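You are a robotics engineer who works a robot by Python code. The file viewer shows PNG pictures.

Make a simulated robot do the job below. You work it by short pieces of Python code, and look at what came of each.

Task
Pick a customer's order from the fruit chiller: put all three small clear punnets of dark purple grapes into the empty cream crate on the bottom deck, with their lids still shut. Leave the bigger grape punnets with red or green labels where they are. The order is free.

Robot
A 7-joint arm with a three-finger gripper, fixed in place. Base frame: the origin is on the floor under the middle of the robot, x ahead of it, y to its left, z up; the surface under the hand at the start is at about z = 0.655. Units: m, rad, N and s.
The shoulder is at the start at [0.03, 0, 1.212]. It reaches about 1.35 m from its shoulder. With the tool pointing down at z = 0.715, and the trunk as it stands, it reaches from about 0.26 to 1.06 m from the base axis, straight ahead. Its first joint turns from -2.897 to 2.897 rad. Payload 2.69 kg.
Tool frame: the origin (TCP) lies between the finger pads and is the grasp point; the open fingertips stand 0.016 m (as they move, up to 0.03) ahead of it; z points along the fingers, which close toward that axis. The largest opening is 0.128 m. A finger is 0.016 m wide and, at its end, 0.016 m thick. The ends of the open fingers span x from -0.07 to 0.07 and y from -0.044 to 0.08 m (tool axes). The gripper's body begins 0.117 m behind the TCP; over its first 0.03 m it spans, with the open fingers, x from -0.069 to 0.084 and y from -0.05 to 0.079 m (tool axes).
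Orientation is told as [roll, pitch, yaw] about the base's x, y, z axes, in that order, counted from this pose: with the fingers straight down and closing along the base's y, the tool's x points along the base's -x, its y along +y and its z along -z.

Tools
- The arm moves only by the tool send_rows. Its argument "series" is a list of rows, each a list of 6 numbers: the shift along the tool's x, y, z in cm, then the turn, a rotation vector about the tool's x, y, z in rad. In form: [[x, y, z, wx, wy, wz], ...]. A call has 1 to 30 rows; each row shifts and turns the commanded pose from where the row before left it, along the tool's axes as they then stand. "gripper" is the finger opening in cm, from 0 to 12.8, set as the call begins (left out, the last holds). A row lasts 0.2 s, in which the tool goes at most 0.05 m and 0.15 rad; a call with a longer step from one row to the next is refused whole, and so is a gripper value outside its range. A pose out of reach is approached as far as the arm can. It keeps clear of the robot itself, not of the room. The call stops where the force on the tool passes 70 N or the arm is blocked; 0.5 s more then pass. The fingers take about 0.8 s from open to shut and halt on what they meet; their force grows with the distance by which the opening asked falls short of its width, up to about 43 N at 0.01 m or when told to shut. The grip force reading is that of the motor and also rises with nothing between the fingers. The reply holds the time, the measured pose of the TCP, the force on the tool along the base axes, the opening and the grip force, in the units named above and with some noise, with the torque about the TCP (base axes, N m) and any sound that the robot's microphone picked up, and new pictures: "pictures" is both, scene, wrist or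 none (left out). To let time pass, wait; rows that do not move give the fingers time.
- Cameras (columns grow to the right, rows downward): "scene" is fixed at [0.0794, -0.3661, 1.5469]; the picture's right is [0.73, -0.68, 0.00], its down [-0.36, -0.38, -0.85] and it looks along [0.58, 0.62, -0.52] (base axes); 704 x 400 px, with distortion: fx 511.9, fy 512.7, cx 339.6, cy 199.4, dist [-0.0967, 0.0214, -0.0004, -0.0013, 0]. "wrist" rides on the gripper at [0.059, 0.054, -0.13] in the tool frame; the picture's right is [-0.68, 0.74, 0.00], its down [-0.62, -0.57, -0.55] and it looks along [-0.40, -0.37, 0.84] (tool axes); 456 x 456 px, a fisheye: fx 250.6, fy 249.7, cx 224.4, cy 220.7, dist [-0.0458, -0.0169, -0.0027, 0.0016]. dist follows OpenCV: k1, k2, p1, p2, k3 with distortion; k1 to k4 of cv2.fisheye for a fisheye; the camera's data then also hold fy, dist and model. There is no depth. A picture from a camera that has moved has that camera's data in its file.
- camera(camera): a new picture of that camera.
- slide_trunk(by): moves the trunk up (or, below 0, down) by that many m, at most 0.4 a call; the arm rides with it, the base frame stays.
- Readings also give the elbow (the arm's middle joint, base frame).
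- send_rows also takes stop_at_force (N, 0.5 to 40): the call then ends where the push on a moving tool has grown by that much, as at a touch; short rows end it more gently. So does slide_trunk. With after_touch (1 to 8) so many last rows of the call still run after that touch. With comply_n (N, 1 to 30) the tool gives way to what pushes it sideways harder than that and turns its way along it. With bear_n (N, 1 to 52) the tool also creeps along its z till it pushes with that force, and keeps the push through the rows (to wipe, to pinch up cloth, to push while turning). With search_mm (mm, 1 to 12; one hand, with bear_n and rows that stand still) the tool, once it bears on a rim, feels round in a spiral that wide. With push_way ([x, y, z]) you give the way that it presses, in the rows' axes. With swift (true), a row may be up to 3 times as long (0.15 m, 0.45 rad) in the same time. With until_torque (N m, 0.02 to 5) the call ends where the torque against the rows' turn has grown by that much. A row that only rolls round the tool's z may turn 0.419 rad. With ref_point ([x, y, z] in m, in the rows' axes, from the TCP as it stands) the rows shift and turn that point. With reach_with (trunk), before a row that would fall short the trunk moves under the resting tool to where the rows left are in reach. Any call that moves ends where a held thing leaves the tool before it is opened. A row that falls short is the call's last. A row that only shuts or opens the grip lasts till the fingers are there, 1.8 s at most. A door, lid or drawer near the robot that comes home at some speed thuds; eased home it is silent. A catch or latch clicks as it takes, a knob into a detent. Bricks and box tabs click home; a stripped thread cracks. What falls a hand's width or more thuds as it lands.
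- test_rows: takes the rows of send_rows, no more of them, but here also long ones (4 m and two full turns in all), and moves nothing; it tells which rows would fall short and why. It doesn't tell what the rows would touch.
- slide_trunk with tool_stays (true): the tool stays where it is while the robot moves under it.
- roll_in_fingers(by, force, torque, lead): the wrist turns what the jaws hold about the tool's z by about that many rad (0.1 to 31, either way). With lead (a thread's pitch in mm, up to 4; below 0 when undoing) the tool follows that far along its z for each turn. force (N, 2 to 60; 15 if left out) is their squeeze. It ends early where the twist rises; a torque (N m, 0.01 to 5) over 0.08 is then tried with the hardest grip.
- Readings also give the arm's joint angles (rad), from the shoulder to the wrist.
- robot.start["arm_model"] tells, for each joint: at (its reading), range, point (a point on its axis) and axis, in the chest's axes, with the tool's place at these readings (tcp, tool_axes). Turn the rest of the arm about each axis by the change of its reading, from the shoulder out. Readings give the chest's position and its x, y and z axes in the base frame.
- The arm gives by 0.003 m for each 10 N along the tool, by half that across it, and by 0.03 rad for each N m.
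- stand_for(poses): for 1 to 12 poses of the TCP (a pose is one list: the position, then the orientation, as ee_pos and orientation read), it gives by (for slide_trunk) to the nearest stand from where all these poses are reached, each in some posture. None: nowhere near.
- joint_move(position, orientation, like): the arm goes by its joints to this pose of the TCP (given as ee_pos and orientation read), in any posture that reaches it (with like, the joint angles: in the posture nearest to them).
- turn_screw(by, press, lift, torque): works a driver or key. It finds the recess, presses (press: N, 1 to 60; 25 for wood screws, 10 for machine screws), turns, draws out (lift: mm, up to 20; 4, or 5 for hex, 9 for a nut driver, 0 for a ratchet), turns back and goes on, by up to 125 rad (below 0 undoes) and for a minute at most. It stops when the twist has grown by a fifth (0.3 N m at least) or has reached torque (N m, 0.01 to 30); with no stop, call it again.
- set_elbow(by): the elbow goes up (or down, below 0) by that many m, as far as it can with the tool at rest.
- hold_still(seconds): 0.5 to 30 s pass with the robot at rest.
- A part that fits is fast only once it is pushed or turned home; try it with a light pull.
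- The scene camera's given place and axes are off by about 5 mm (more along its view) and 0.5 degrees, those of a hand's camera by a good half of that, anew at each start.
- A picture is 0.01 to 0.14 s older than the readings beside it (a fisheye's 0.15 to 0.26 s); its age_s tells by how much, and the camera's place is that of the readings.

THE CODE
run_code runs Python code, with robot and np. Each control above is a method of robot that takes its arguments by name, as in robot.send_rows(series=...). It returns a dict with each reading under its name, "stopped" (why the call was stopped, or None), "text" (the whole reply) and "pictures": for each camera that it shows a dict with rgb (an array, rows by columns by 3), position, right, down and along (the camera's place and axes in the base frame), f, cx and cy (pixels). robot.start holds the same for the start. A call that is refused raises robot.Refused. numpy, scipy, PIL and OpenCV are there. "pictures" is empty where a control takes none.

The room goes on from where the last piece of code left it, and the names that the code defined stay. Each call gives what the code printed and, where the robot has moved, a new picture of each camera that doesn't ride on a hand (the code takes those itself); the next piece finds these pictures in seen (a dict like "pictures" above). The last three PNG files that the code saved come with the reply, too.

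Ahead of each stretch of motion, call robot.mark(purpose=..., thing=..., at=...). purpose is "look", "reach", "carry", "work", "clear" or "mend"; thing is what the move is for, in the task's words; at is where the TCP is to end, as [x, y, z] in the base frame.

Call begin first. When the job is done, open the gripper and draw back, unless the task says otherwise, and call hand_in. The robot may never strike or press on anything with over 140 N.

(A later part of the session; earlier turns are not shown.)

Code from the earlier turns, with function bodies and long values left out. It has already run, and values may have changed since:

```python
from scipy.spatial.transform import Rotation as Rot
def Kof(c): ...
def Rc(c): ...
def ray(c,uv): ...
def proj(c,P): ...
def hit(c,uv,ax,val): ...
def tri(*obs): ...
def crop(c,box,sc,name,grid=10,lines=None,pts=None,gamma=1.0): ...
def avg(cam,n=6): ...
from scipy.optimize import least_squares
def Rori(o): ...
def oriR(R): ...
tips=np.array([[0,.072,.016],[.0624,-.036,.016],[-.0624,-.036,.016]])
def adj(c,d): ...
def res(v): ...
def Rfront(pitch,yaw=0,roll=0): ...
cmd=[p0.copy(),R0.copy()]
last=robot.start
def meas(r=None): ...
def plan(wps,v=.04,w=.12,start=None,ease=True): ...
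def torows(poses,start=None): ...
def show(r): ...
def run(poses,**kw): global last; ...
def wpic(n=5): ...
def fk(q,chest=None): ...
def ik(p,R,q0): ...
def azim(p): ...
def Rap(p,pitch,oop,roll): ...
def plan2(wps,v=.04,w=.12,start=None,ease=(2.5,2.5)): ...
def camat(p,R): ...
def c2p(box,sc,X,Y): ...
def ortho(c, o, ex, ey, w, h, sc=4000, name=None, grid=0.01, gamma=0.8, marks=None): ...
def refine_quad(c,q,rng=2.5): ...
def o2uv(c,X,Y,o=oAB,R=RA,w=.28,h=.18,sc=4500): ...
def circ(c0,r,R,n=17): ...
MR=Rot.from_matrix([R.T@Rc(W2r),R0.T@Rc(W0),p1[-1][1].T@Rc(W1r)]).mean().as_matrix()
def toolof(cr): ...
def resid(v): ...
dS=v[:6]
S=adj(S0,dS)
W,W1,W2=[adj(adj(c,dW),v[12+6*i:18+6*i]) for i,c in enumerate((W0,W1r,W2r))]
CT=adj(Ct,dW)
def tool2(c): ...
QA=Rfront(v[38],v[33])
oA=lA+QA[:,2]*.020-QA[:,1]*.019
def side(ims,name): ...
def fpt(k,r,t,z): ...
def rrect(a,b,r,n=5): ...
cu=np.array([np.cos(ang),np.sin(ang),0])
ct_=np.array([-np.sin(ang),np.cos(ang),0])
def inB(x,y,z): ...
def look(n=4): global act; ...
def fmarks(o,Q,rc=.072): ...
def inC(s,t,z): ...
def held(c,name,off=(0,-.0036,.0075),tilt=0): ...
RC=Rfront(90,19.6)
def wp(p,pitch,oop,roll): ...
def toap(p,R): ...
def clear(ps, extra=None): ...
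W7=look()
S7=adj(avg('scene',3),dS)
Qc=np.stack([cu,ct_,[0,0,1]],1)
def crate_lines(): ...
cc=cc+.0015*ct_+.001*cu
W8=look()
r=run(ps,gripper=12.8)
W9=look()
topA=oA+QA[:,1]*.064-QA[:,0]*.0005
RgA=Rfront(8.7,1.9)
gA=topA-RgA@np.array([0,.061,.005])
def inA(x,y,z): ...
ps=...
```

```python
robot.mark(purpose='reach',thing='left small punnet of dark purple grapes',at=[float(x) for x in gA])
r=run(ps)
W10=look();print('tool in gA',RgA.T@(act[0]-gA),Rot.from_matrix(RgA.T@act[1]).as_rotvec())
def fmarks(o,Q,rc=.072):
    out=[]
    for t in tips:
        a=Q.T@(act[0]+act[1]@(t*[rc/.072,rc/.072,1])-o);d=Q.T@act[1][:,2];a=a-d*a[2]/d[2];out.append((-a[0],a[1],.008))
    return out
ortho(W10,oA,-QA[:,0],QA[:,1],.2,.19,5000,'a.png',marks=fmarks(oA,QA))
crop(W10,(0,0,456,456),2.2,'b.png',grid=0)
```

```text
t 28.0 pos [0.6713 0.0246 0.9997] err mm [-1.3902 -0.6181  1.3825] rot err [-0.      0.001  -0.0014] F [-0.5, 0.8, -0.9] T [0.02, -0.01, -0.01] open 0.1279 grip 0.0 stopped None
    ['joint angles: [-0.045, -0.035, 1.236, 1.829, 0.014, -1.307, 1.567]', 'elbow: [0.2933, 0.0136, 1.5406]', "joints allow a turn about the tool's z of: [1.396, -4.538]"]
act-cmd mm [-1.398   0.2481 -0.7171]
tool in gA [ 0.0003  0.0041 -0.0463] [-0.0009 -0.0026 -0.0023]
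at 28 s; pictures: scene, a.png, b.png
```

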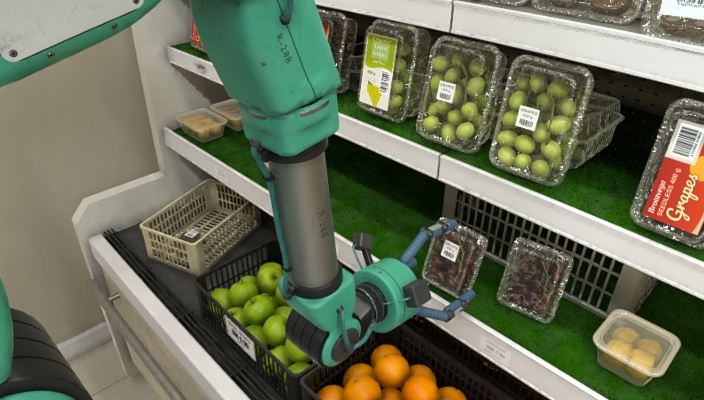

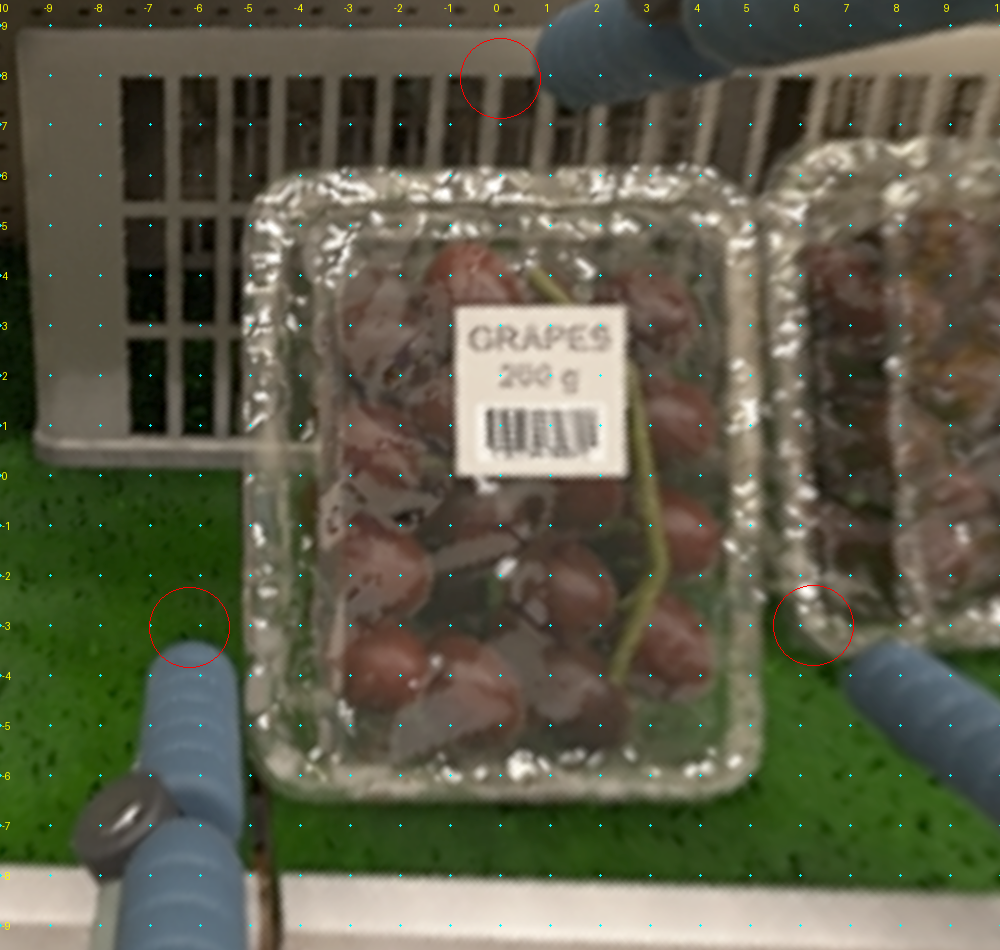

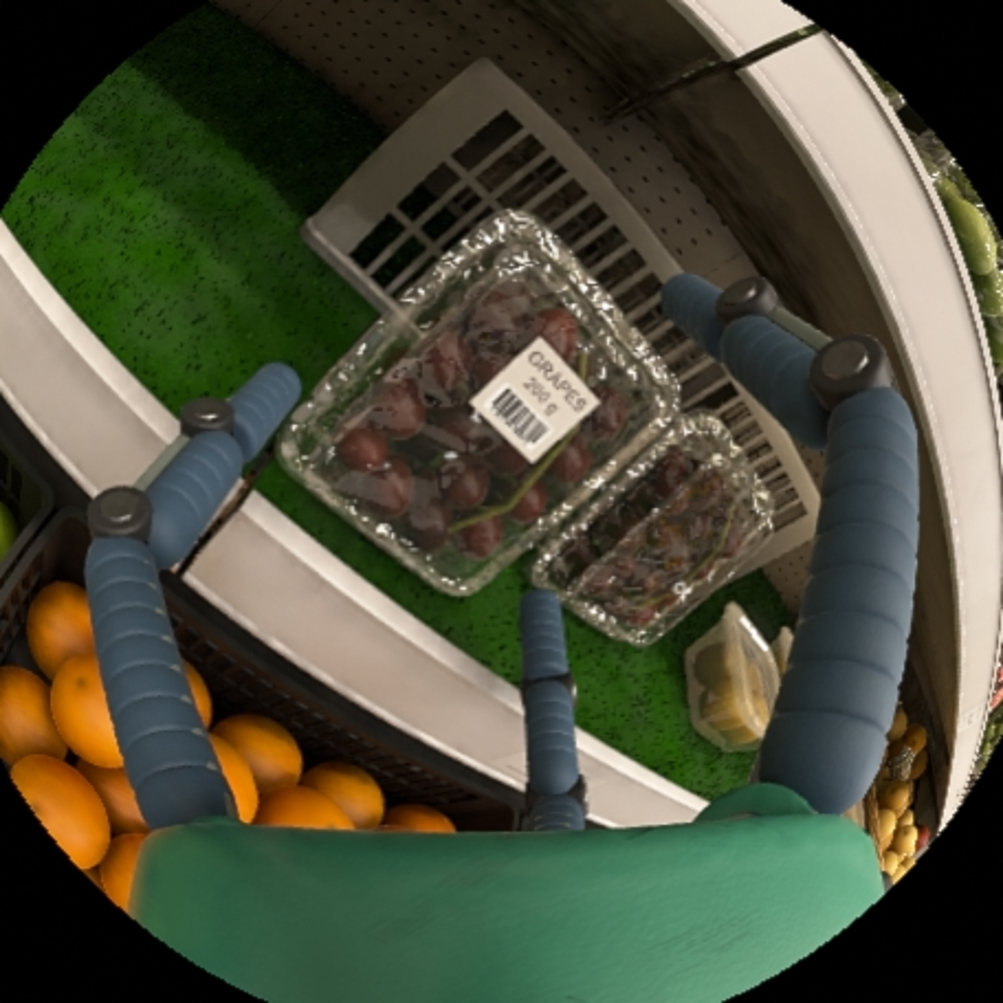

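```python
r=run(plan2([inA(-.0006,.003,-.025),inA(-.0006,.002,-.007),inA(-.0006,-.0005,.001)],v=.005,ease=(1,1.5)),stop_at_force=4)
if not r['stopped']:
    r=run([tuple(cmd)]*3,gripper=11.5)
W11=look();print('tool in gA',RgA.T@(act[0]-gA))
ortho(W11,oA,-QA[:,0],QA[:,1],.2,.19,5000,'a.png',marks=fmarks(oA,QA,r['opening']/2+.008))
crop(adj(avg('scene',3),dS),(370,190,570,360),6,'b.png')
```

```text
t 30.5 pos [0.7173 0.0262 0.9864] err mm [-0.0244  0.1015  0.4772] rot err [-0.      0.001  -0.0014] F [-0.1, -0.2, -1.1] T [0.0, -0.01, -0.02] open 0.1279 grip 0.0 stopped None
    ['joint angles: [-0.045, 0.04, 1.218, 1.728, 0.016, -1.265, 1.567]', 'elbow: [0.3185, 0.0116, 1.5238]', "joints allow a turn about the tool's z of: [1.396, -4.538]"]
t 31.6 pos [0.7159 0.0258 0.987 ] err mm [-1.4244 -0.2985  1.0772] rot err [ 0.003   0.     -0.0024] F [-1.4, -0.7, 2.4] T [0.14, 0.03, 0.01] open 0.1179 grip 12.3 stopped None
    ['mean force: [-0.4, -0.11, 1.57]', 'joint angles: [-0.044, 0.04, 1.218, 1.73, 0.012, -1.265, 1.573]', 'elbow: [0.3152, 0.015, 1.5228]', "joints allow a turn about the tool's z of: [1.396, -4.538]"]
act-cmd mm [-2.4592  0.2373  1.5498]
tool in gA [-0.0003  0.0007 -0.0017]
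at 32 s; pictures: scene, a.png, b.png
```

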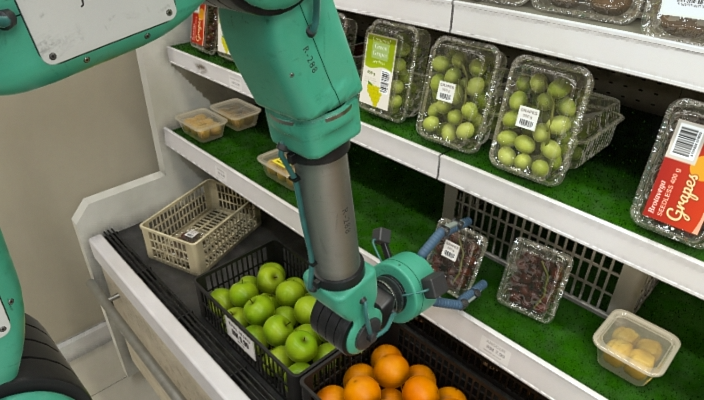

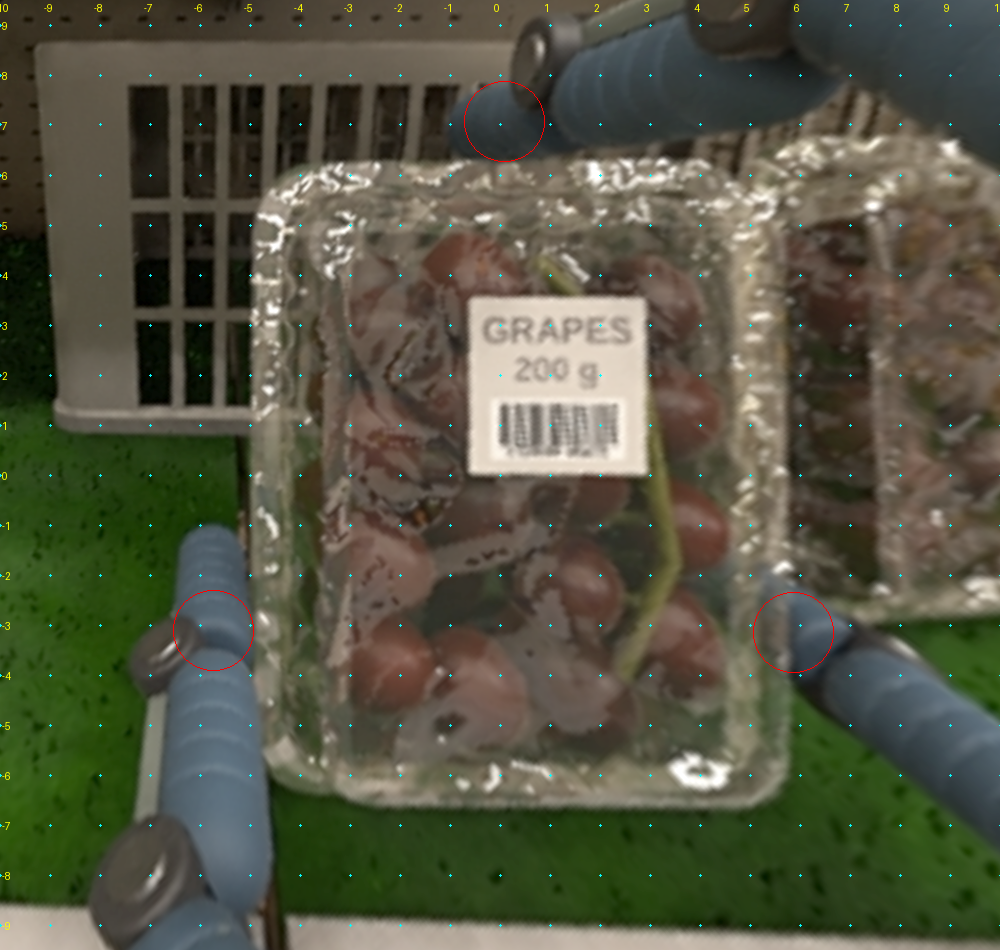

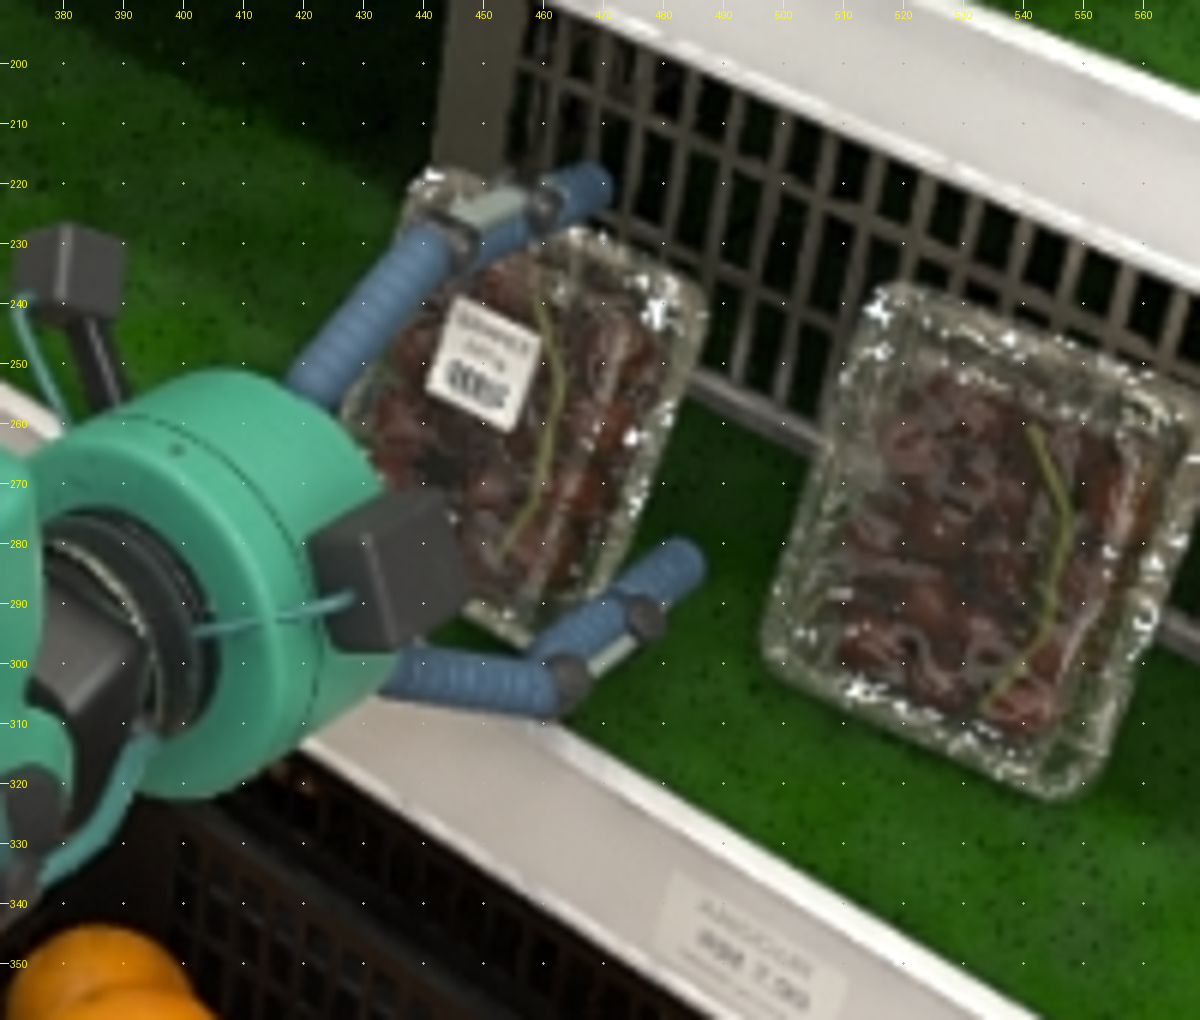

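```python
S11=adj(avg('scene',3),dS)
LC=np.array([[1,1,0],[-1,1,0],[-1,-1,0],[1,-1,0]])*.0151+[0,.0195,-.020]
def fit_label(c,o_,Q):
    q=refine_quad(c,proj(c,o_+LC@Q.T),4);q=refine_quad(c,q,1.5)
    f=lambda x:np.r_[(proj(c,o_+x[:3]+LC@(Q@Rot.from_rotvec(x[3:]).as_matrix()).T)-q).ravel()/.2,x[3:]/.05]
    x=least_squares(f,np.zeros(6));return o_+x.x[:3],Q@Rot.from_rotvec(x.x[3:]).as_matrix(),x.cost
o_,Q_,cst=fit_label(W11,oA,QA)
hA=(act[1].T@(o_-act[0]),act[1].T@Q_);print(hA[0],Rot.from_matrix(hA[1]).as_rotvec(degrees=True),cst)
hA=(act[1].T@(oA-QA[:,1]*.001-act[0])*[0,1,1],act[1].T@QA);print(hA[0],Rot.from_matrix(hA[1]).as_rotvec(degrees=True))
def handlines(p,R):
    L=[circ(p+R@[0,0,z],.05,R,33) for z in (-.117,-.185)]
    cR=Rc(CT);c0=CT['position']-cR[:,2]*.014
    for a in (-1,1): L.append([p+R@(c0+cR@(np.array([x,y,a])*.012)) for x,y in ((1,1),(-1,1),(-1,-1),(1,-1),(1,1))])
    return L
crop(S11,(300,210,500,390),5,'a.png',grid=0,lines=handlines(*act))
crop(S7,(120,100,230,230),7,'b.png',grid=0,lines=handlines(*tool2(W7)))
crop(S,(0,0,160,130),6,'c.png',grid=0,lines=handlines(*tool2(W)))
```

```text
[-0.0005 -0.0022 -0.0041] [10.5078  0.0963 -0.1154] 0.09978910414125106
[ 0.     -0.0037 -0.0047] [10.0662  0.0583 -0.1623]
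at 32 s; pictures: a.png, b.png, c.png
```

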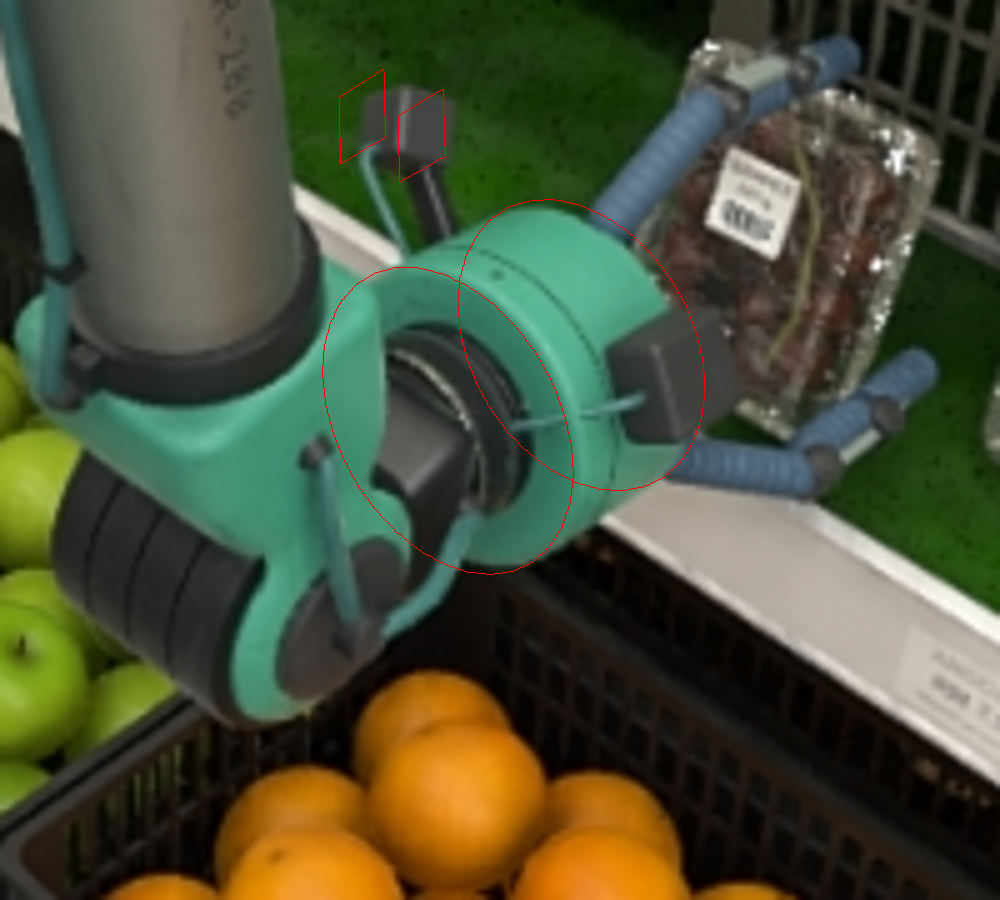

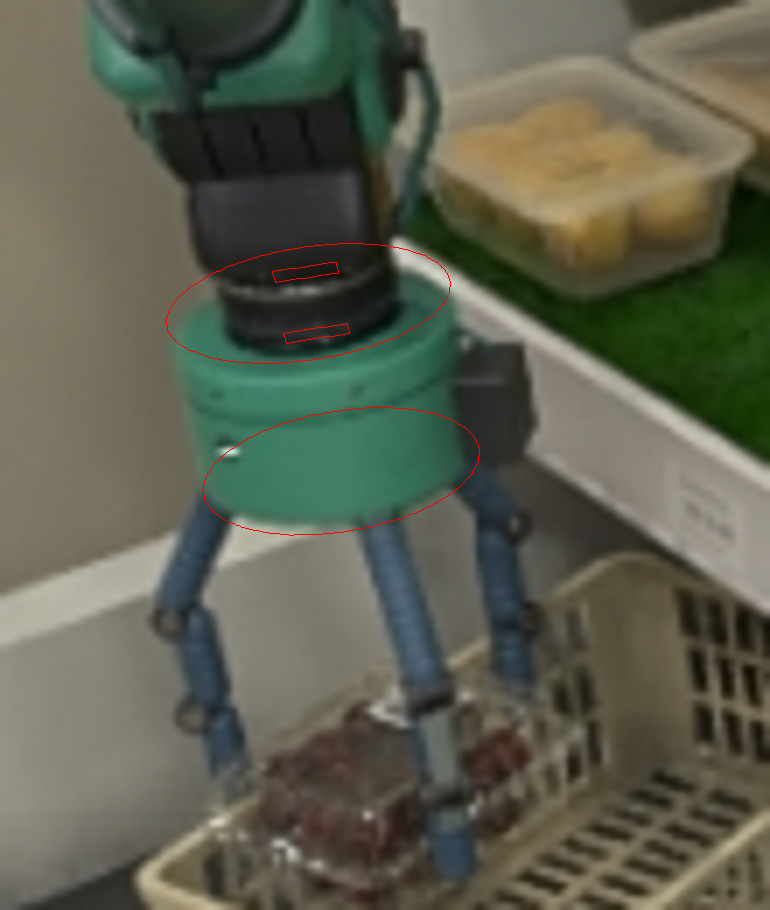

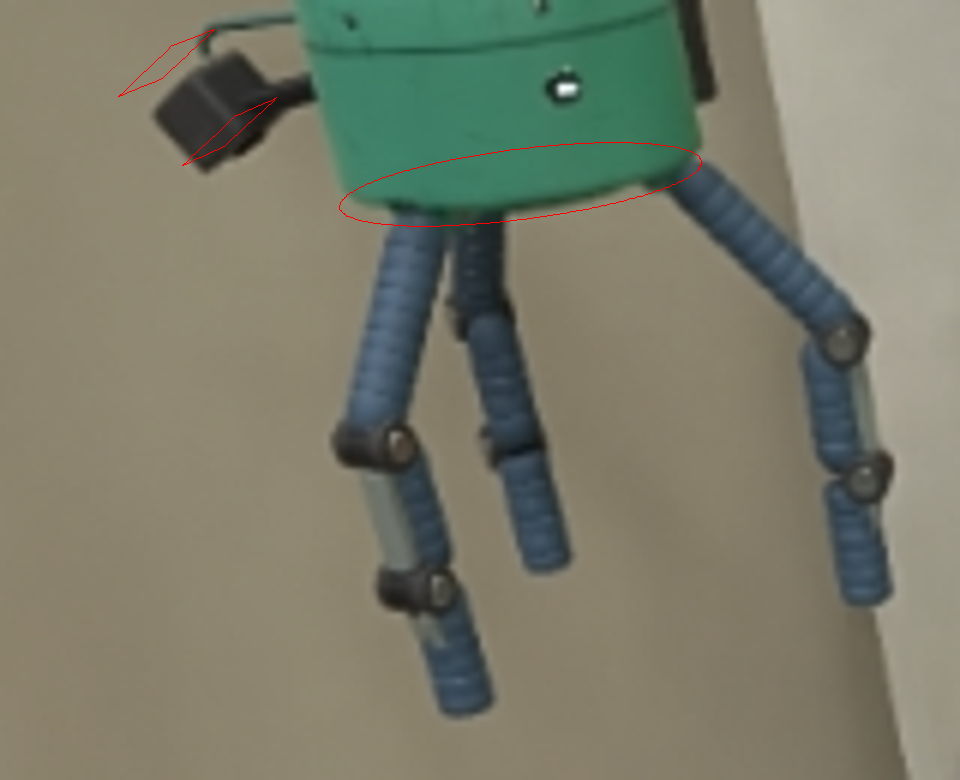

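```python
def handpts(op=.128):
    dr=op/2-.064;dz=-dr*.9;H=[]
    for k in range(3):
        H+=[(fpt(k,.0795+dr,0,z+dz),.0105) for z in np.linspace(-.022,-.064,6)]+[(fpt(k,.072+dr,0,z+dz),.0085) for z in np.linspace(.010,-.06,10)]+[(fpt(k,.033+(.047+dr)*a,0,-.118+(.054+dz)*a),.009) for a in np.linspace(0,1,7)]
    H+=[(np.array([.062,.057,-.139]),.02),(np.array([.055,.05,-.16]),.008)]+[(np.array([-.069,y,z]),0) for y in (-.016,.016) for z in (-.128,-.147,-.166)]
    H+=[(np.array([rr*np.cos(a),rr*np.sin(a),z]),0) for z,rr in [(z,.05) for z in np.arange(-.117,-.18,-.005)]+[(z,.035) for z in np.arange(-.185,-.23,-.01)] for a in np.linspace(0,6.28,36)]+[(np.array([0,0,z]),.058) for z in (-.25,-.28)]
    return np.array([h[0] for h in H]),np.array([h[1] for h in H])
def dens(L,n=12): return np.concatenate([np.linspace(L[i],L[i+1],n) for i in range(len(L)-1)])
PUN=np.concatenate([dens(rrect(a,b,.01,3),10)+[0,0,z] for a,b,z in [(.052,.064,-.002),(.052,.064,.002),(.046,.058,.01),(.044,.056,.02),(.042,.054,.03),(.045,.057,-.01),(.043,.055,-.02)]])
from scipy.spatial import cKDTree
Bpts=inC(-.076,0,.692)+PUN@RC.T
prof=lambda P:np.stack([(P-cc)@cu,P[:,2]],1)
TB2=cKDTree(prof(Bpts));TB3=cKDTree(Bpts)
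def wall(P):
    s=(P-cc)@cu;t=(P-cc)@ct_;dd=np.abs(np.maximum(np.abs(s)-.148,np.abs(t)-.099))-.004
    return np.hypot(np.maximum(dd,0),np.maximum(P[:,2]-.766,0))
def clr(p,R,h=None,op=.128):
    Hp,Hr=handpts(op);P=p+Hp@R.T
    sh=lambda P:np.hypot(np.maximum(.644-P[:,0],0),np.maximum(np.maximum(.879-P[:,2],P[:,2]-.937),0))
    out=dict(shelf=(sh(P)-Hr).min(),wall=(wall(P)-Hr).min(),fB=(TB3.query(P)[0]-Hr).min(),ffloor=(P[:,2]-Hr).min()-.662)
    if h is not None:
        U=p+(h[0]+PUN@h[1].T)@R.T
        out.update(pshelf=sh(U).min(),pwall=wall(U).min(),pB=TB2.query(prof(U))[0].min(),pfloor=U[:,2].min()-.662)
    return {k:round(float(x)*1000) for k,x in out.items()}
hA=(np.array([0,-.004,-.0045]),Rot.from_euler('x',10.3,degrees=True).as_matrix())
def edgepose(s,z,th,t=.003,h=None):
    h=h or hA;R=Rfront(90-th,19.6);e=h[0]+h[1]@np.array([0,-.054,.03]);return (inC(s,t,z)-R@e,R)
for a in [(-.105,.79,32),(-.07,.755,36),(-.035,.728,38),(-.01,.715,38),(.004,.70,36),(.012,.68,32),(.011,.667,29),(.011,.662,28),(.010,.662,27)]:
    P=edgepose(*a);print(a,P[0],clr(*P,hA,.116))
print(clr(*P))
```

```text
(-0.105, 0.79, 32) [0.5652 0.8008 0.8361] {'shelf': 18, 'wall': 44, 'fB': 86, 'ffloor': 135, 'pshelf': 22, 'pwall': 46, 'pB': 78, 'pfloor': 128}
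(-0.07, 0.755, 36) [0.595  0.8114 0.8042] {'shelf': 2, 'wall': 27, 'fB': 53, 'ffloor': 102, 'pshelf': 32, 'pwall': 42, 'pB': 43, 'pfloor': 93}
(-0.035, 0.728, 38) [0.6264 0.8225 0.7786] {'shelf': -2, 'wall': 18, 'fB': 30, 'ffloor': 76, 'pshelf': 56, 'pwall': 40, 'pB': 16, 'pfloor': 66}
(-0.01, 0.715, 38) [0.6499 0.8308 0.7656] {'shelf': 3, 'wall': 18, 'fB': 36, 'ffloor': 63, 'pshelf': 69, 'pwall': 40, 'pB': 11, 'pfloor': 53}
(0.004, 0.7, 36) [0.6648 0.8361 0.7492] {'shelf': 6, 'wall': 18, 'fB': 36, 'ffloor': 47, 'pshelf': 87, 'pwall': 40, 'pB': 10, 'pfloor': 38}
(0.012, 0.68, 32) [0.6755 0.8398 0.7261] {'shelf': -6, 'wall': 15, 'fB': 33, 'ffloor': 25, 'pshelf': 112, 'pwall': 32, 'pB': 9, 'pfloor': 18}
(0.011, 0.667, 29) [0.6767 0.8403 0.7107] {'shelf': 0, 'wall': 12, 'fB': 27, 'ffloor': 11, 'pshelf': 130, 'pwall': 30, 'pB': 3, 'pfloor': 5}
(0.011, 0.662, 28) [0.6774 0.8406 0.7049] {'shelf': 0, 'wall': 11, 'fB': 25, 'ffloor': 5, 'pshelf': 136, 'pwall': 29, 'pB': 4, 'pfloor': 0}
(0.01, 0.662, 27) [0.6772 0.8405 0.7041] {'shelf': 0, 'wall': 11, 'fB': 25, 'ffloor': 5, 'pshelf': 138, 'pwall': 29, 'pB': 3, 'pfloor': 0}
{'shelf': 0, 'wall': 8, 'fB': 24, 'ffloor': 8}
at 32 s; pictures: none, as the robot has not moved
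```

```python
for s,z in [(-.125,.80),(-.105,.78),(-.075,.745),(-.045,.724),(-.018,.719),(-.004,.708),(.004,.695),(.010,.68),(.011,.67),(.011,.662)]:
    print((s,z),[(th,clr(*edgepose(s,z,th,.005),hA,.116)['shelf']) for th in (28,31,34,37,40,43,46)])
for th in (31,34,37,40,43):
  for s,z in [(-.02,.72),(0,.708),(.01,.695),(.016,.68),(.014,.662)]:
    print(th,s,z,clr(*edgepose(s,z,th,.005),hA,.116))
```

```text
(-0.125, 0.8) [(28, 30), (31, 31), (34, 32), (37, 35), (40, 39), (43, 44), (46, 48)]
(-0.105, 0.78) [(28, 13), (31, 17), (34, 22), (37, 25), (40, 25), (43, 27), (46, 30)]
(-0.075, 0.745) [(28, 3), (31, 7), (34, 10), (37, 12), (40, 15), (43, 17), (46, 19)]
(-0.045, 0.724) [(28, 6), (31, 7), (34, 6), (37, 4), (40, 6), (43, 9), (46, 12)]
(-0.018, 0.719) [(28, -1), (31, 0), (34, 1), (37, 2), (40, 3), (43, 2), (46, 0)]
(-0.004, 0.708) [(28, -4), (31, 0), (34, 5), (37, 8), (40, 9), (43, 10), (46, 10)]
(0.004, 0.695) [(28, -11), (31, -2), (34, 5), (37, 12), (40, 19), (43, 21), (46, 22)]
(0.01, 0.68) [(28, -13), (31, -6), (34, 3), (37, 12), (40, 22), (43, 31), (46, 35)]
(0.011, 0.67) [(28, -3), (31, -1), (34, 6), (37, 14), (40, 23), (43, 32), (46, 42)]
(0.011, 0.662) [(28, 0), (31, 6), (34, 11), (37, 18), (40, 26), (43, 35), (46, 44)]
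31 -0.02 0.72 {'shelf': 1, 'wall': 16, 'fB': 31, 'ffloor': 65, 'pshelf': 74, 'pwall': 38, 'pB': 8, 'pfloor': 58}
31 0 0.708 {'shelf': 0, 'wall': 16, 'fB': 40, 'ffloor': 53, 'pshelf': 86, 'pwall': 38, 'pB': 16, 'pfloor': 46}
31 0.01 0.695 {'shelf': -7, 'wall': 15, 'fB': 39, 'ffloor': 40, 'pshelf': 99, 'pwall': 33, 'pB': 13, 'pfloor': 33}
31 0.016 0.68 {'shelf': -11, 'wall': 9, 'fB': 36, 'ffloor': 25, 'pshelf': 114, 'pwall': 27, 'pB': 12, 'pfloor': 18}
31 0.014 0.662 {'shelf': 5, 'wall': 11, 'fB': 25, 'ffloor': 7, 'pshelf': 132, 'pwall': 29, 'pB': 5, 'pfloor': 0}
34 -0.02 0.72 {'shelf': 1, 'wall': 16, 'fB': 31, 'ffloor': 66, 'pshelf': 69, 'pwall': 38, 'pB': 8, 'pfloor': 58}
34 0 0.708 {'shelf': 1, 'wall': 16, 'fB': 39, 'ffloor': 54, 'pshelf': 81, 'pwall': 38, 'pB': 16, 'pfloor': 46}
34 0.01 0.695 {'shelf': 0, 'wall': 16, 'fB': 38, 'ffloor': 41, 'pshelf': 94, 'pwall': 35, 'pB': 11, 'pfloor': 33}
34 0.016 0.68 {'shelf': -3, 'wall': 13, 'fB': 34, 'ffloor': 26, 'pshelf': 109, 'pwall': 29, 'pB': 11, 'pfloor': 18}
34 0.014 0.662 {'shelf': 9, 'wall': 15, 'fB': 23, 'ffloor': 8, 'pshelf': 127, 'pwall': 31, 'pB': 5, 'pfloor': 0}
37 -0.02 0.72 {'shelf': 1, 'wall': 16, 'fB': 31, 'ffloor': 67, 'pshelf': 65, 'pwall': 38, 'pB': 8, 'pfloor': 58}
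37 0 0.708 {'shelf': 6, 'wall': 16, 'fB': 38, 'ffloor': 55, 'pshelf': 77, 'pwall': 38, 'pB': 15, 'pfloor': 46}
37 0.01 0.695 {'shelf': 7, 'wall': 16, 'fB': 36, 'ffloor': 42, 'pshelf': 90, 'pwall': 37, 'pB': 10, 'pfloor': 33}
37 0.016 0.68 {'shelf': 6, 'wall': 16, 'fB': 32, 'ffloor': 27, 'pshelf': 105, 'pwall': 31, 'pB': 9, 'pfloor': 18}
37 0.014 0.662 {'shelf': 15, 'wall': 16, 'fB': 21, 'ffloor': 9, 'pshelf': 123, 'pwall': 33, 'pB': 5, 'pfloor': 0}
40 -0.02 0.72 {'shelf': 2, 'wall': 16, 'fB': 31, 'ffloor': 68, 'pshelf': 62, 'pwall': 38, 'pB': 8, 'pfloor': 58}
40 0 0.708 {'shelf': 8, 'wall': 16, 'fB': 37, 'ffloor': 56, 'pshelf': 74, 'pwall': 38, 'pB': 14, 'pfloor': 46}
40 0.01 0.695 {'shelf': 14, 'wall': 16, 'fB': 35, 'ffloor': 43, 'pshelf': 87, 'pwall': 38, 'pB': 9, 'pfloor': 33}
40 0.016 0.68 {'shelf': 16, 'wall': 16, 'fB': 30, 'ffloor': 28, 'pshelf': 102, 'pwall': 34, 'pB': 8, 'pfloor': 18}
40 0.014 0.662 {'shelf': 24, 'wall': 16, 'fB': 19, 'ffloor': 10, 'pshelf': 120, 'pwall': 36, 'pB': 4, 'pfloor': 0}
43 -0.02 0.72 {'shelf': 2, 'wall': 16, 'fB': 31, 'ffloor': 70, 'pshelf': 58, 'pwall': 38, 'pB': 8, 'pfloor': 58}
43 0 0.708 {'shelf': 10, 'wall': 16, 'fB': 36, 'ffloor': 58, 'pshelf': 70, 'pwall': 38, 'pB': 13, 'pfloor': 46}
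43 0.01 0.695 {'shelf': 20, 'wall': 16, 'fB': 33, 'ffloor': 45, 'pshelf': 83, 'pwall': 38, 'pB': 7, 'pfloor': 33}
43 0.016 0.68 {'shelf': 26, 'wall': 16, 'fB': 28, 'ffloor': 30, 'pshelf': 98, 'pwall': 37, 'pB': 6, 'pfloor': 18}
43 0.014 0.662 {'shelf': 32, 'wall': 16, 'fB': 17, 'ffloor': 12, 'pshelf': 116, 'pwall': 38, 'pB': 2, 'pfloor': 0}
at 32 s; pictures: none, as the robot has not moved
```

```python
from scipy.optimize import minimize
import functools, itertools
_hp=handpts
@functools.lru_cache(None)
def handpts(op=.128):
    Hp,Hr=_hp(op);k=np.abs(Hr-.02)>1e-9
    box=np.array([[.0638,.0584,-.140]+MR@np.array(c)*.012 for c in itertools.product((-1,-.5,0,.5,1),repeat=3) if sum(abs(x)==1 for x in c)>=2])
    return np.r_[Hp[k],box],np.r_[Hr[k],np.zeros(len(box))]
def ep(s,t,z,th,yaw=0,lean=0,h=None):
    h=h or hA;R=Rot.from_rotvec(-cu*np.radians(lean)).as_matrix()@Rfront(90-th,19.6+yaw);e=h[0]+h[1]@np.array([0,-.054,.03]);return (inC(s,t,z)-R@e,R)
def sdP(P,s0):
    # distance to a flat punnet centred at s0
    s=np.abs((P-cc)@cu-s0);t=np.abs((P-cc)@ct_);z=P[:,2];d=[]
    for a,b,z0,z1 in ((.064,.052,.689,.695),(.057,.045,.66,.712)):
        q=np.stack([s-a,t-b,np.maximum(z0-z,z-z1)],1);d.append(np.linalg.norm(np.maximum(q,0),axis=1)+np.minimum(q.max(1),0))
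    return np.min(d,0)
sh=lambda P:np.hypot(np.maximum(.645-P[:,0],0),np.maximum(np.maximum(.881-P[:,2],P[:,2]-.937),0))-np.maximum(0,np.minimum(P[:,0]-.645,np.minimum(P[:,2]-.881,.937-P[:,2])))
def clrv(p,R,h,op=.116):
    Hp,Hr=handpts(op);P=p+Hp@R.T;U=p+(h[0]+PUN@h[1].T)@R.T
    return np.array([(sh(P)-Hr).min(),(wall(P)-Hr).min(),(sdP(P,-.076)-Hr).min(),sh(U).min(),wall(U).min(),sdP(U,-.076).min(),(P[:,2]-Hr).min()-.662,U[:,2].min()-.662])*1000
for yaw,lean,t in [(0,0,.008),(10,0,.008),(15,0,.008),(20,0,.008),(0,8,0),(12,6,.003),(20,6,.003)]:
  print('yaw,lean',yaw,lean)
  for th in (32,38,44):
    print('  ',th,np.min([clrv(*ep(s,t,z,th,yaw,lean),hA) for s,z in [(-.1,.78),(-.075,.745),(-.06,.73),(-.045,.722),(-.03,.72),(-.02,.72),(-.01,.717),(0,.71),(.006,.70)]],0).round())
crop(W9,(256,0,456,456),2.5,'a.png',grid=0,lines=crate_lines())
```

```text
yaw,lean 0 0
   32 [-1. 13. 17. 30. 35.  8. 45. 38.]
   38 [ 4. 13. 20. 27. 35.  8. 48. 38.]
   44 [ 3. 13. 22. 30. 35.  6. 50. 38.]
yaw,lean 10 0
   32 [-2. 13. 19. 31. 20.  6. 45. 38.]
   38 [ 5. 14. 20. 27. 23.  6. 48. 38.]
   44 [ 3. 14. 22. 29. 27.  5. 50. 38.]
yaw,lean 15 0
   32 [-3. 14. 20. 31. 13.  5. 45. 38.]
   38 [ 6. 15. 22. 27. 18.  5. 48. 38.]
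   44 [ 4. 16. 23. 29. 23.  3. 50. 38.]
yaw,lean 20 0
   32 [-4. 15. 22. 32.  7.  5. 45. 38.]
   38 [ 6. 16. 24. 28. 13.  4. 48. 38.]
   44 [ 5. 17. 24. 29. 19.  2. 50. 38.]
yaw,lean 0 8
   32 [ 3. 11. 14. 26. 34.  4. 37. 34.]
   38 [ 7. 11. 16. 25. 33.  4. 39. 34.]
   44 [ 5. 12. 18. 30. 33.  1. 42. 34.]
yaw,lean 12 6
   32 [ 1. 14. 18. 29. 16.  3. 39. 35.]
   38 [ 8. 15. 20. 26. 16.  3. 41. 35.]
   44 [ 6. 16. 21. 29. 20.  2. 44. 35.]
yaw,lean 20 6
   32 [-5. 16. 19. 32.  6.  2. 38. 35.]
   38 [ 6. 18. 20. 28.  7.  1. 41. 35.]
   44 [ 8. 19. 19. 30. 13. -1. 43. 35.]
at 32 s; pictures: a.png
```

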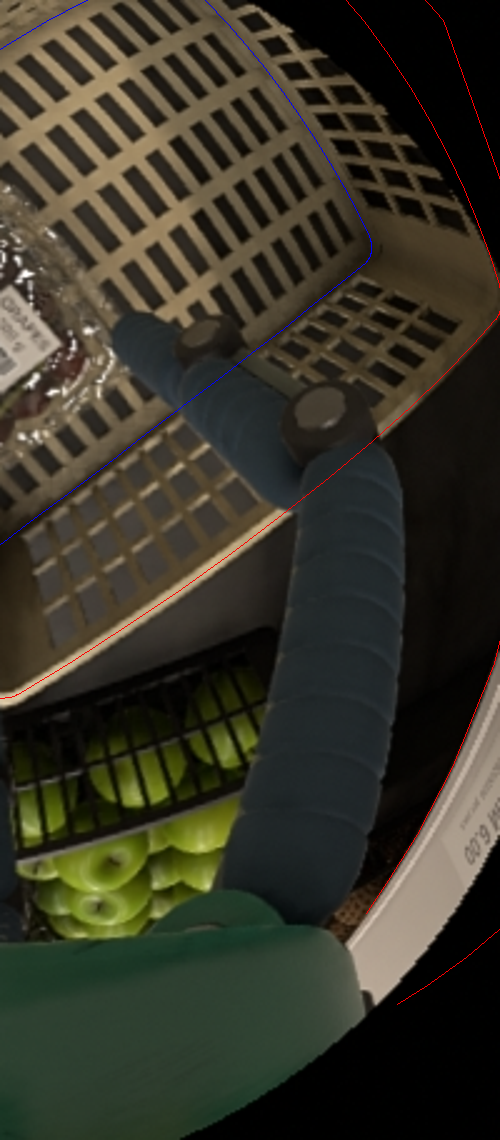

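```python
Hp,Hr=handpts(.116)
for s in (-.10,-.085,-.07,-.055,-.04,-.03,-.02,-.01,-.003,.004):
    row=[]
    for th in (16,20,24,28,32,36,40,44):
        best=None
        for z in np.arange(.69,.78,.002):
            P=ep(s,.007,z,th);c=clrv(*P,hA);m=min(c[0],c[1],c[3],c[4],c[5]+3)
            if best is None or m>best[0]: best=(m,z,Hp[(sh(P[0]+Hp@P[1].T)-Hr).argmin()])
        row.append('%d:%d@%d(%d,%d)'%(th,round(best[0]),round(best[1]*1000),best[2][0]*1000,best[2][2]*1000))
    print(s,*row)
```

```text
-0.1 16:20@746(0,-58) 20:19@744(0,-58) 24:21@748(0,-58) 28:22@754(0,-41) 32:23@758(0,-25) 36:25@762(0,-16) 40:29@770(0,-16) 44:30@770(0,15)
-0.085 16:16@738(0,-78) 20:16@738(0,-68) 24:16@736(0,-58) 28:17@738(0,-58) 32:19@742(0,-41) 36:21@746(0,-33) 40:22@748(0,-16) 44:24@756(0,-16)
-0.07 16:14@730(0,-88) 20:14@730(0,-78) 24:14@730(0,-68) 28:14@728(0,-58) 32:14@730(0,-58) 36:16@736(0,-50) 40:17@738(0,-33) 44:18@742(0,-16)
-0.055 16:7@718(-19,-122) 20:13@722(0,-98) 24:13@724(0,-88) 28:14@724(0,-78) 32:13@722(0,-58) 36:13@722(0,-58) 40:14@726(0,-50) 44:15@732(0,-33)
-0.04 16:-3@706(-11,-137) 20:4@714(-19,-122) 24:9@718(0,-98) 28:10@720(0,-88) 32:11@720(0,-78) 36:11@720(0,-68) 40:9@718(0,-58) 44:11@722(0,-58)
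-0.03 16:-8@692(-11,-157) 20:-2@708(-19,-132) 24:4@714(-19,-117) 28:8@718(0,-98) 32:9@718(0,-88) 36:9@718(0,-78) 40:8@718(0,-58) 44:7@718(0,-58)
-0.02 16:-14@690(-19,-167) 20:-6@690(67,-143) 24:0@702(-19,-132) 28:5@714(-19,-117) 32:7@716(0,-88) 36:7@716(0,-78) 40:7@716(0,-68) 44:7@716(0,-58)
-0.01 16:-21@690(-19,-177) 20:-12@690(-19,-162) 24:-5@690(65,-138) 28:4@696(-11,-132) 32:7@708(-19,-117) 36:10@710(0,-88) 40:9@712(0,-78) 44:10@712(0,-68)
-0.003 16:-25@690(-2,-177) 20:-17@690(-19,-167) 24:-10@690(67,-143) 28:1@690(-11,-142) 32:8@696(-11,-127) 36:12@704(-19,-117) 40:12@706(0,-88) 44:12@708(0,-78)
0.004 16:-25@690(-2,-177) 20:-22@690(-19,-172) 24:-13@690(64,-146) 28:-5@690(65,-138) 32:5@690(-11,-137) 36:10@698(-11,-122) 40:14@704(0,-98) 44:13@706(0,-88)
at 32 s; pictures: none, as the robot has not moved
```

```python
g=cmd[0].copy()
ent=ep(-.112,.007,.782,38)
carry=plan2([(g+[-.012,0,.024],RgA),(g+[-.10,.008,.04],Rfront(12,3)),wp((.55,.20,1.02),34,0,5),wp((.51,.48,.975),62,0,16),ep(-.135,-.02,.83,36),ent],v=.042,w=.11,ease=(5,2.5))
def insertion(start=None):
    return plan2([ep(-.07,.007,.738,38),ep(-.045,.007,.721,38),ep(-.02,.007,.7175,38),ep(-.008,.007,.712,38),ep(.005,.007,.699,38),ep(.012,.006,.68,37),ep(.012,.005,.667,33.5)],v=.006,w=.03,start=start,ease=(1,1))
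ins=insertion(ent)
print(len(carry),len(ins),toap(*ent));print(clear(carry))
print(robot.test_rows(series=torows(carry))['text'])
print(robot.test_rows(series=torows(carry[1::2]+[ent]+ins[2::4]+ins[-1:]))['text'])
q=np.array(last['joint angles'])
for a,B in carry+ins[::3]:
    q,e=ik(a,B,q);print(a,q.round(2),clrv(a,B,hA).round())
```

```text
26 31 [ 58.1427 -21.9111  30.9855]
[0.0086 0.0232 0.0291 0.0354 0.0459 0.0577 0.0662 0.0735 0.0803 0.0873
 0.0945 0.1014 0.1048 0.0972 0.0905 0.0847 0.0791 0.0727 0.0655 0.0576
 0.0494 0.0418 0.0357 0.0295 0.0238 0.0247]
every row is in reach
every row is in reach
[0.7148 0.0261 0.9938] [-0.04  0.03  1.21  1.74  0.01 -1.26  1.57] [ 12. 591. 694.  -8. 641. 713. 287. 267.]
[0.7072 0.0261 1.0084] [-0.04 -0.01  1.2   1.78  0.01 -1.25  1.57] [ 27. 595. 698.   7. 643. 716. 302. 282.]
[0.6843 0.0269 1.0173] [-0.04 -0.06  1.2   1.84  0.01 -1.25  1.57] [ 36. 593. 697.  16. 638. 714. 311. 291.]
[0.6519 0.0292 1.023 ] [-0.05 -0.11  1.2   1.92  0.01 -1.26  1.57] [ 42. 588. 694.  22. 627. 708. 317. 297.]
[0.6116 0.0365 1.0259] [-0.07 -0.17  1.18  2.02  0.01 -1.24  1.57] [ 49. 582. 685.  39. 608. 697. 320. 300.]
[0.5874 0.0684 1.0251] [-0.12 -0.21  1.13  2.1   0.01 -1.14  1.58] [ 61. 558. 656.  62. 573. 668. 318. 298.]
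[0.5735 0.1053 1.0239] [-0.19 -0.23  1.07  2.14  0.   -1.02  1.6 ] [ 69. 526. 625.  74. 537. 636. 315. 297.]
[0.5628 0.1441 1.0225] [-0.26 -0.24  1.02  2.17 -0.   -0.89  1.63] [ 76. 492. 591.  82. 502. 604. 313. 296.]
[0.5535 0.1842 1.0208] [-0.34 -0.24  0.96  2.17 -0.   -0.76  1.65] [ 83. 459. 556.  88. 467. 569. 310. 296.]
[0.5446 0.2245 1.0183] [-0.41 -0.22  0.91  2.16 -0.   -0.63  1.67] [ 90. 423. 522.  91. 434. 536. 308. 295.]
[0.5361 0.2645 1.0142] [-0.48 -0.2   0.86  2.13 -0.01 -0.49  1.7 ] [ 96. 388. 489.  90. 399. 503. 304. 293.]
[0.5284 0.3047 1.0087] [-0.55 -0.16  0.82  2.09 -0.01 -0.35  1.73] [103. 353. 456.  87. 365. 471. 299. 290.]
[0.5216 0.345  1.0021] [-0.61 -0.1   0.78  2.04 -0.01 -0.23  1.76] [105. 319. 424.  83. 331. 436. 293. 287.]
[0.5161 0.3852 0.9947] [-0.67 -0.04  0.75  1.97 -0.01 -0.11  1.79] [ 99. 287. 391.  79. 298. 400. 287. 283.]
[0.5121 0.4256 0.9866] [-0.72  0.03  0.71  1.92 -0.04 -0.03  1.85] [ 93. 255. 359.  77. 266. 363. 280. 277.]
[0.5102 0.4659 0.978 ] [-0.77  0.07  0.72  1.84  0.04  0.03  1.8 ] [ 88. 226. 328.  75. 235. 330. 272. 270.]
[0.5104 0.5063 0.9693] [-0.81  0.08  0.79  1.72 -0.11  0.06  1.98] [ 83. 199. 296.  73. 205. 299. 263. 261.]
[0.5122 0.5467 0.9605] [-0.86  0.04  0.96  1.53 -0.33  0.14  2.26] [ 76. 181. 265.  69. 182. 270. 254. 252.]
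[0.5152 0.5868 0.9511] [-0.92  0.03  1.09  1.35 -0.5   0.21  2.48] [ 70. 164. 235.  65. 163. 241. 246. 243.]
[0.5193 0.6266 0.9407] [-0.97  0.06  1.16  1.19 -0.64  0.29  2.67] [ 62. 146. 208.  59. 141. 213. 236. 232.]
[0.5241 0.6658 0.9287] [-1.01  0.13  1.2   1.04 -0.74  0.37  2.82] [ 54. 128. 185.  54. 121. 186. 225. 220.]
[0.5297 0.7042 0.9144] [-1.06  0.22  1.21  0.91 -0.82  0.45  2.94] [ 47. 111. 166.  49. 102. 161. 211. 205.]
[0.536  0.7409 0.8966] [-1.09  0.32  1.22  0.76 -0.86  0.52  3.  ] [ 41.  90. 145.  44.  82. 137. 194. 186.]
[0.543  0.7743 0.8734] [-1.11  0.41  1.26  0.58 -0.86  0.57  3.  ] [ 35.  71. 121.  38.  59. 112. 171. 162.]
[0.5492 0.7926 0.8467] [-1.12  0.49  1.31  0.43 -0.86  0.59  3.  ] [ 30.  53.  95.  33.  40.  84. 144. 134.]
[0.5525 0.8005 0.8326] [-1.12  0.54  1.32  0.36 -0.87  0.6   3.  ] [ 31.  37.  80.  35.  35.  70. 130. 120.]
[0.5558 0.8017 0.8278] [-1.12  0.55  1.32  0.35 -0.87  0.6   3.  ] [ 31.  34.  75.  35.  34.  65. 125. 115.]
[0.5667 0.8056 0.814 ] [-1.11  0.6   1.29  0.33 -0.87  0.59  2.99] [ 24.  26.  61.  39.  31.  51. 111. 101.]
[0.5786 0.8098 0.8012] [-1.1   0.65  1.26  0.31 -0.87  0.58  2.98] [20. 22. 48. 43. 37. 39. 98. 89.]
[0.5913 0.8143 0.7893] [-1.08  0.71  1.22  0.29 -0.86  0.58  2.97] [17. 17. 37. 49. 36. 27. 86. 77.]
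[0.6043 0.8189 0.7778] [-1.07  0.76  1.18  0.27 -0.86  0.58  2.95] [13. 14. 25. 59. 36. 15. 75. 65.]
[0.6197 0.8243 0.7708] [-1.06  0.81  1.13  0.26 -0.84  0.57  2.93] [ 9. 14. 18. 66. 36.  8. 68. 58.]
[0.6365 0.8303 0.7686] [-1.05  0.86  1.08  0.25 -0.82  0.58  2.89] [ 7. 14. 23. 68. 36.  6. 66. 56.]
[0.6519 0.8358 0.7616] [-1.04  0.92  1.02  0.24 -0.8   0.58  2.87] [ 9. 14. 31. 75. 36.  9. 59. 49.]
[0.6634 0.8397 0.7485] [-1.03  0.97  0.98  0.22 -0.79  0.58  2.85] [14. 14. 28. 88. 36.  7. 46. 36.]
[0.67   0.8412 0.7319] [-1.02  1.03  0.93  0.21 -0.77  0.58  2.82] [ 15.  15.  24. 105.  36.   7.  29.  20.]
[0.6736 0.8413 0.7143] [-1.01  1.09  0.83  0.24 -0.65  0.6   2.71] [  8.  16.  20. 125.  33.   2.  13.   5.]
at 32 s; pictures: scene
```

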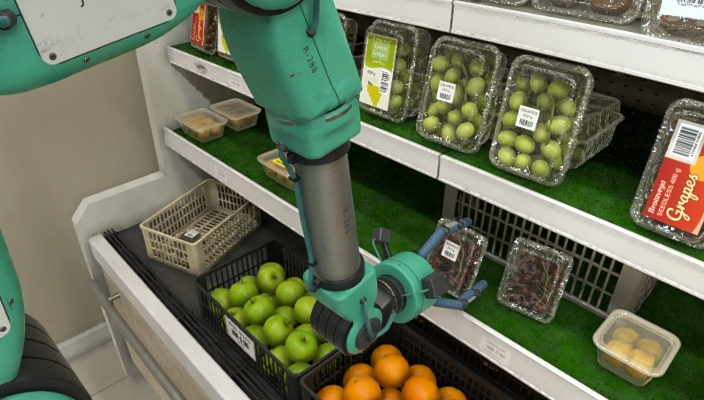

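```python
ent=ep(-.112,.003,.782,35,12)
carry=plan2([(g+[-.012,0,.024],RgA),(g+[-.10,.008,.04],Rfront(12,3)),wp((.55,.20,1.02),35,0,5),wp((.51,.48,.975),66,0,14),ep(-.135,-.02,.83,32,14),ent],v=.042,w=.11,ease=(5,2.5))
def insertion(start=None):
    return plan2([ep(-.07,.005,.738,37,10),ep(-.045,.006,.7215,38,8),ep(-.02,.007,.718,38,6),ep(-.007,.007,.712,38,5),ep(.006,.007,.699,38,3),ep(.0135,.006,.68,37,1),ep(.013,.005,.667,33.5)],v=.0065,w=.03,start=start,ease=(1,1))
ins=insertion(ent)
print(len(carry),len(ins))
print(robot.test_rows(series=torows(carry)+[[0,0,0,0,0,.1]]*3)['text'])
print(robot.test_rows(series=torows(carry[1::2]+[ent]+ins[2::4]+ins[-1:])+[[0,0,0,0,0,.1]]*4)['text'])
for a,B in carry[-4:]+ins: print(a,clrv(a,B,hA).round())
```

```text
27 29
every row is in reach
every row is in reach
[0.5338 0.7514 0.8953] [ 49.  90. 146.  40.  84. 140. 194. 188.]
[0.5409 0.7832 0.8717] [ 42.  70. 121.  34.  59. 113. 171. 163.]
[0.5485 0.7991 0.8447] [ 36.  51.  93.  30.  36.  85. 143. 135.]
[0.5524 0.8056 0.8304] [ 38.  37.  78.  33.  30.  70. 128. 120.]
[0.5559 0.807  0.8253] [ 35.  33.  73.  35.  30.  65. 123. 115.]
[0.5596 0.8084 0.8203] [ 32.  30.  68.  36.  29.  59. 118. 109.]
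[0.5634 0.8098 0.8154] [ 29.  27.  63.  39.  26.  54. 113. 104.]
[0.5674 0.8112 0.8106] [ 27.  24.  58.  41.  26.  49. 108.  99.]
[0.5715 0.8127 0.806 ] [ 25.  23.  54.  41.  27.  45. 104.  95.]
[0.5758 0.8142 0.8015] [24. 22. 49. 43. 29. 40. 99. 90.]
[0.5802 0.8158 0.7972] [23. 21. 45. 44. 33. 36. 95. 86.]
[0.5847 0.8174 0.793 ] [21. 21. 40. 47. 37. 31. 90. 81.]
[0.5894 0.819  0.7889] [20. 20. 36. 49. 37. 27. 86. 77.]
[0.594  0.8206 0.7849] [18. 18. 32. 52. 36. 23. 82. 73.]
[0.5987 0.8221 0.7809] [16. 17. 28. 56. 35. 19. 78. 69.]
[0.6036 0.8237 0.7771] [15. 16. 24. 60. 34. 15. 74. 65.]
[0.6089 0.8254 0.7739] [12. 16. 21. 63. 33. 11. 71. 61.]
[0.6146 0.8273 0.7719] [10. 15. 20. 65. 33.  9. 69. 59.]
[0.6205 0.8293 0.7709] [ 9. 15. 20. 66. 33.  8. 68. 58.]
[0.6265 0.8314 0.7702] [ 9. 15. 23. 66. 33.  8. 67. 58.]
[0.6325 0.8334 0.7695] [ 7. 14. 26. 67. 32.  7. 67. 57.]
[0.6385 0.8354 0.7683] [ 6. 14. 28. 68. 32.  6. 65. 56.]
[0.6442 0.8371 0.7661] [ 7. 14. 30. 71. 32.  4. 63. 54.]
[0.6495 0.8386 0.763 ] [ 8. 14. 32. 74. 32.  8. 60. 50.]
[0.6545 0.84   0.7592] [10. 14. 34. 77. 32.  9. 56. 47.]
[0.6589 0.8411 0.7548] [13. 14. 33. 82. 32. 10. 52. 42.]
[0.6628 0.8418 0.7498] [13. 14. 32. 87. 32.  7. 47. 37.]
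[0.666  0.8421 0.7443] [13. 14. 30. 92. 33.  5. 41. 32.]
[0.6687 0.8423 0.7386] [14. 14. 28. 98. 34.  6. 36. 26.]
[0.6709 0.8424 0.7326] [ 15.  15.  26. 105.  34.   8.  30.  21.]
[0.6725 0.8424 0.7264] [ 13.  15.  24. 111.  33.   5.  24.  15.]
[0.6738 0.8421 0.7202] [ 10.  15.  22. 118.  32.   3.  18.  10.]
[0.6746 0.8417 0.7143] [  7.  15.  20. 125.  32.   3.  13.   5.]
at 32 s; pictures: scene
```

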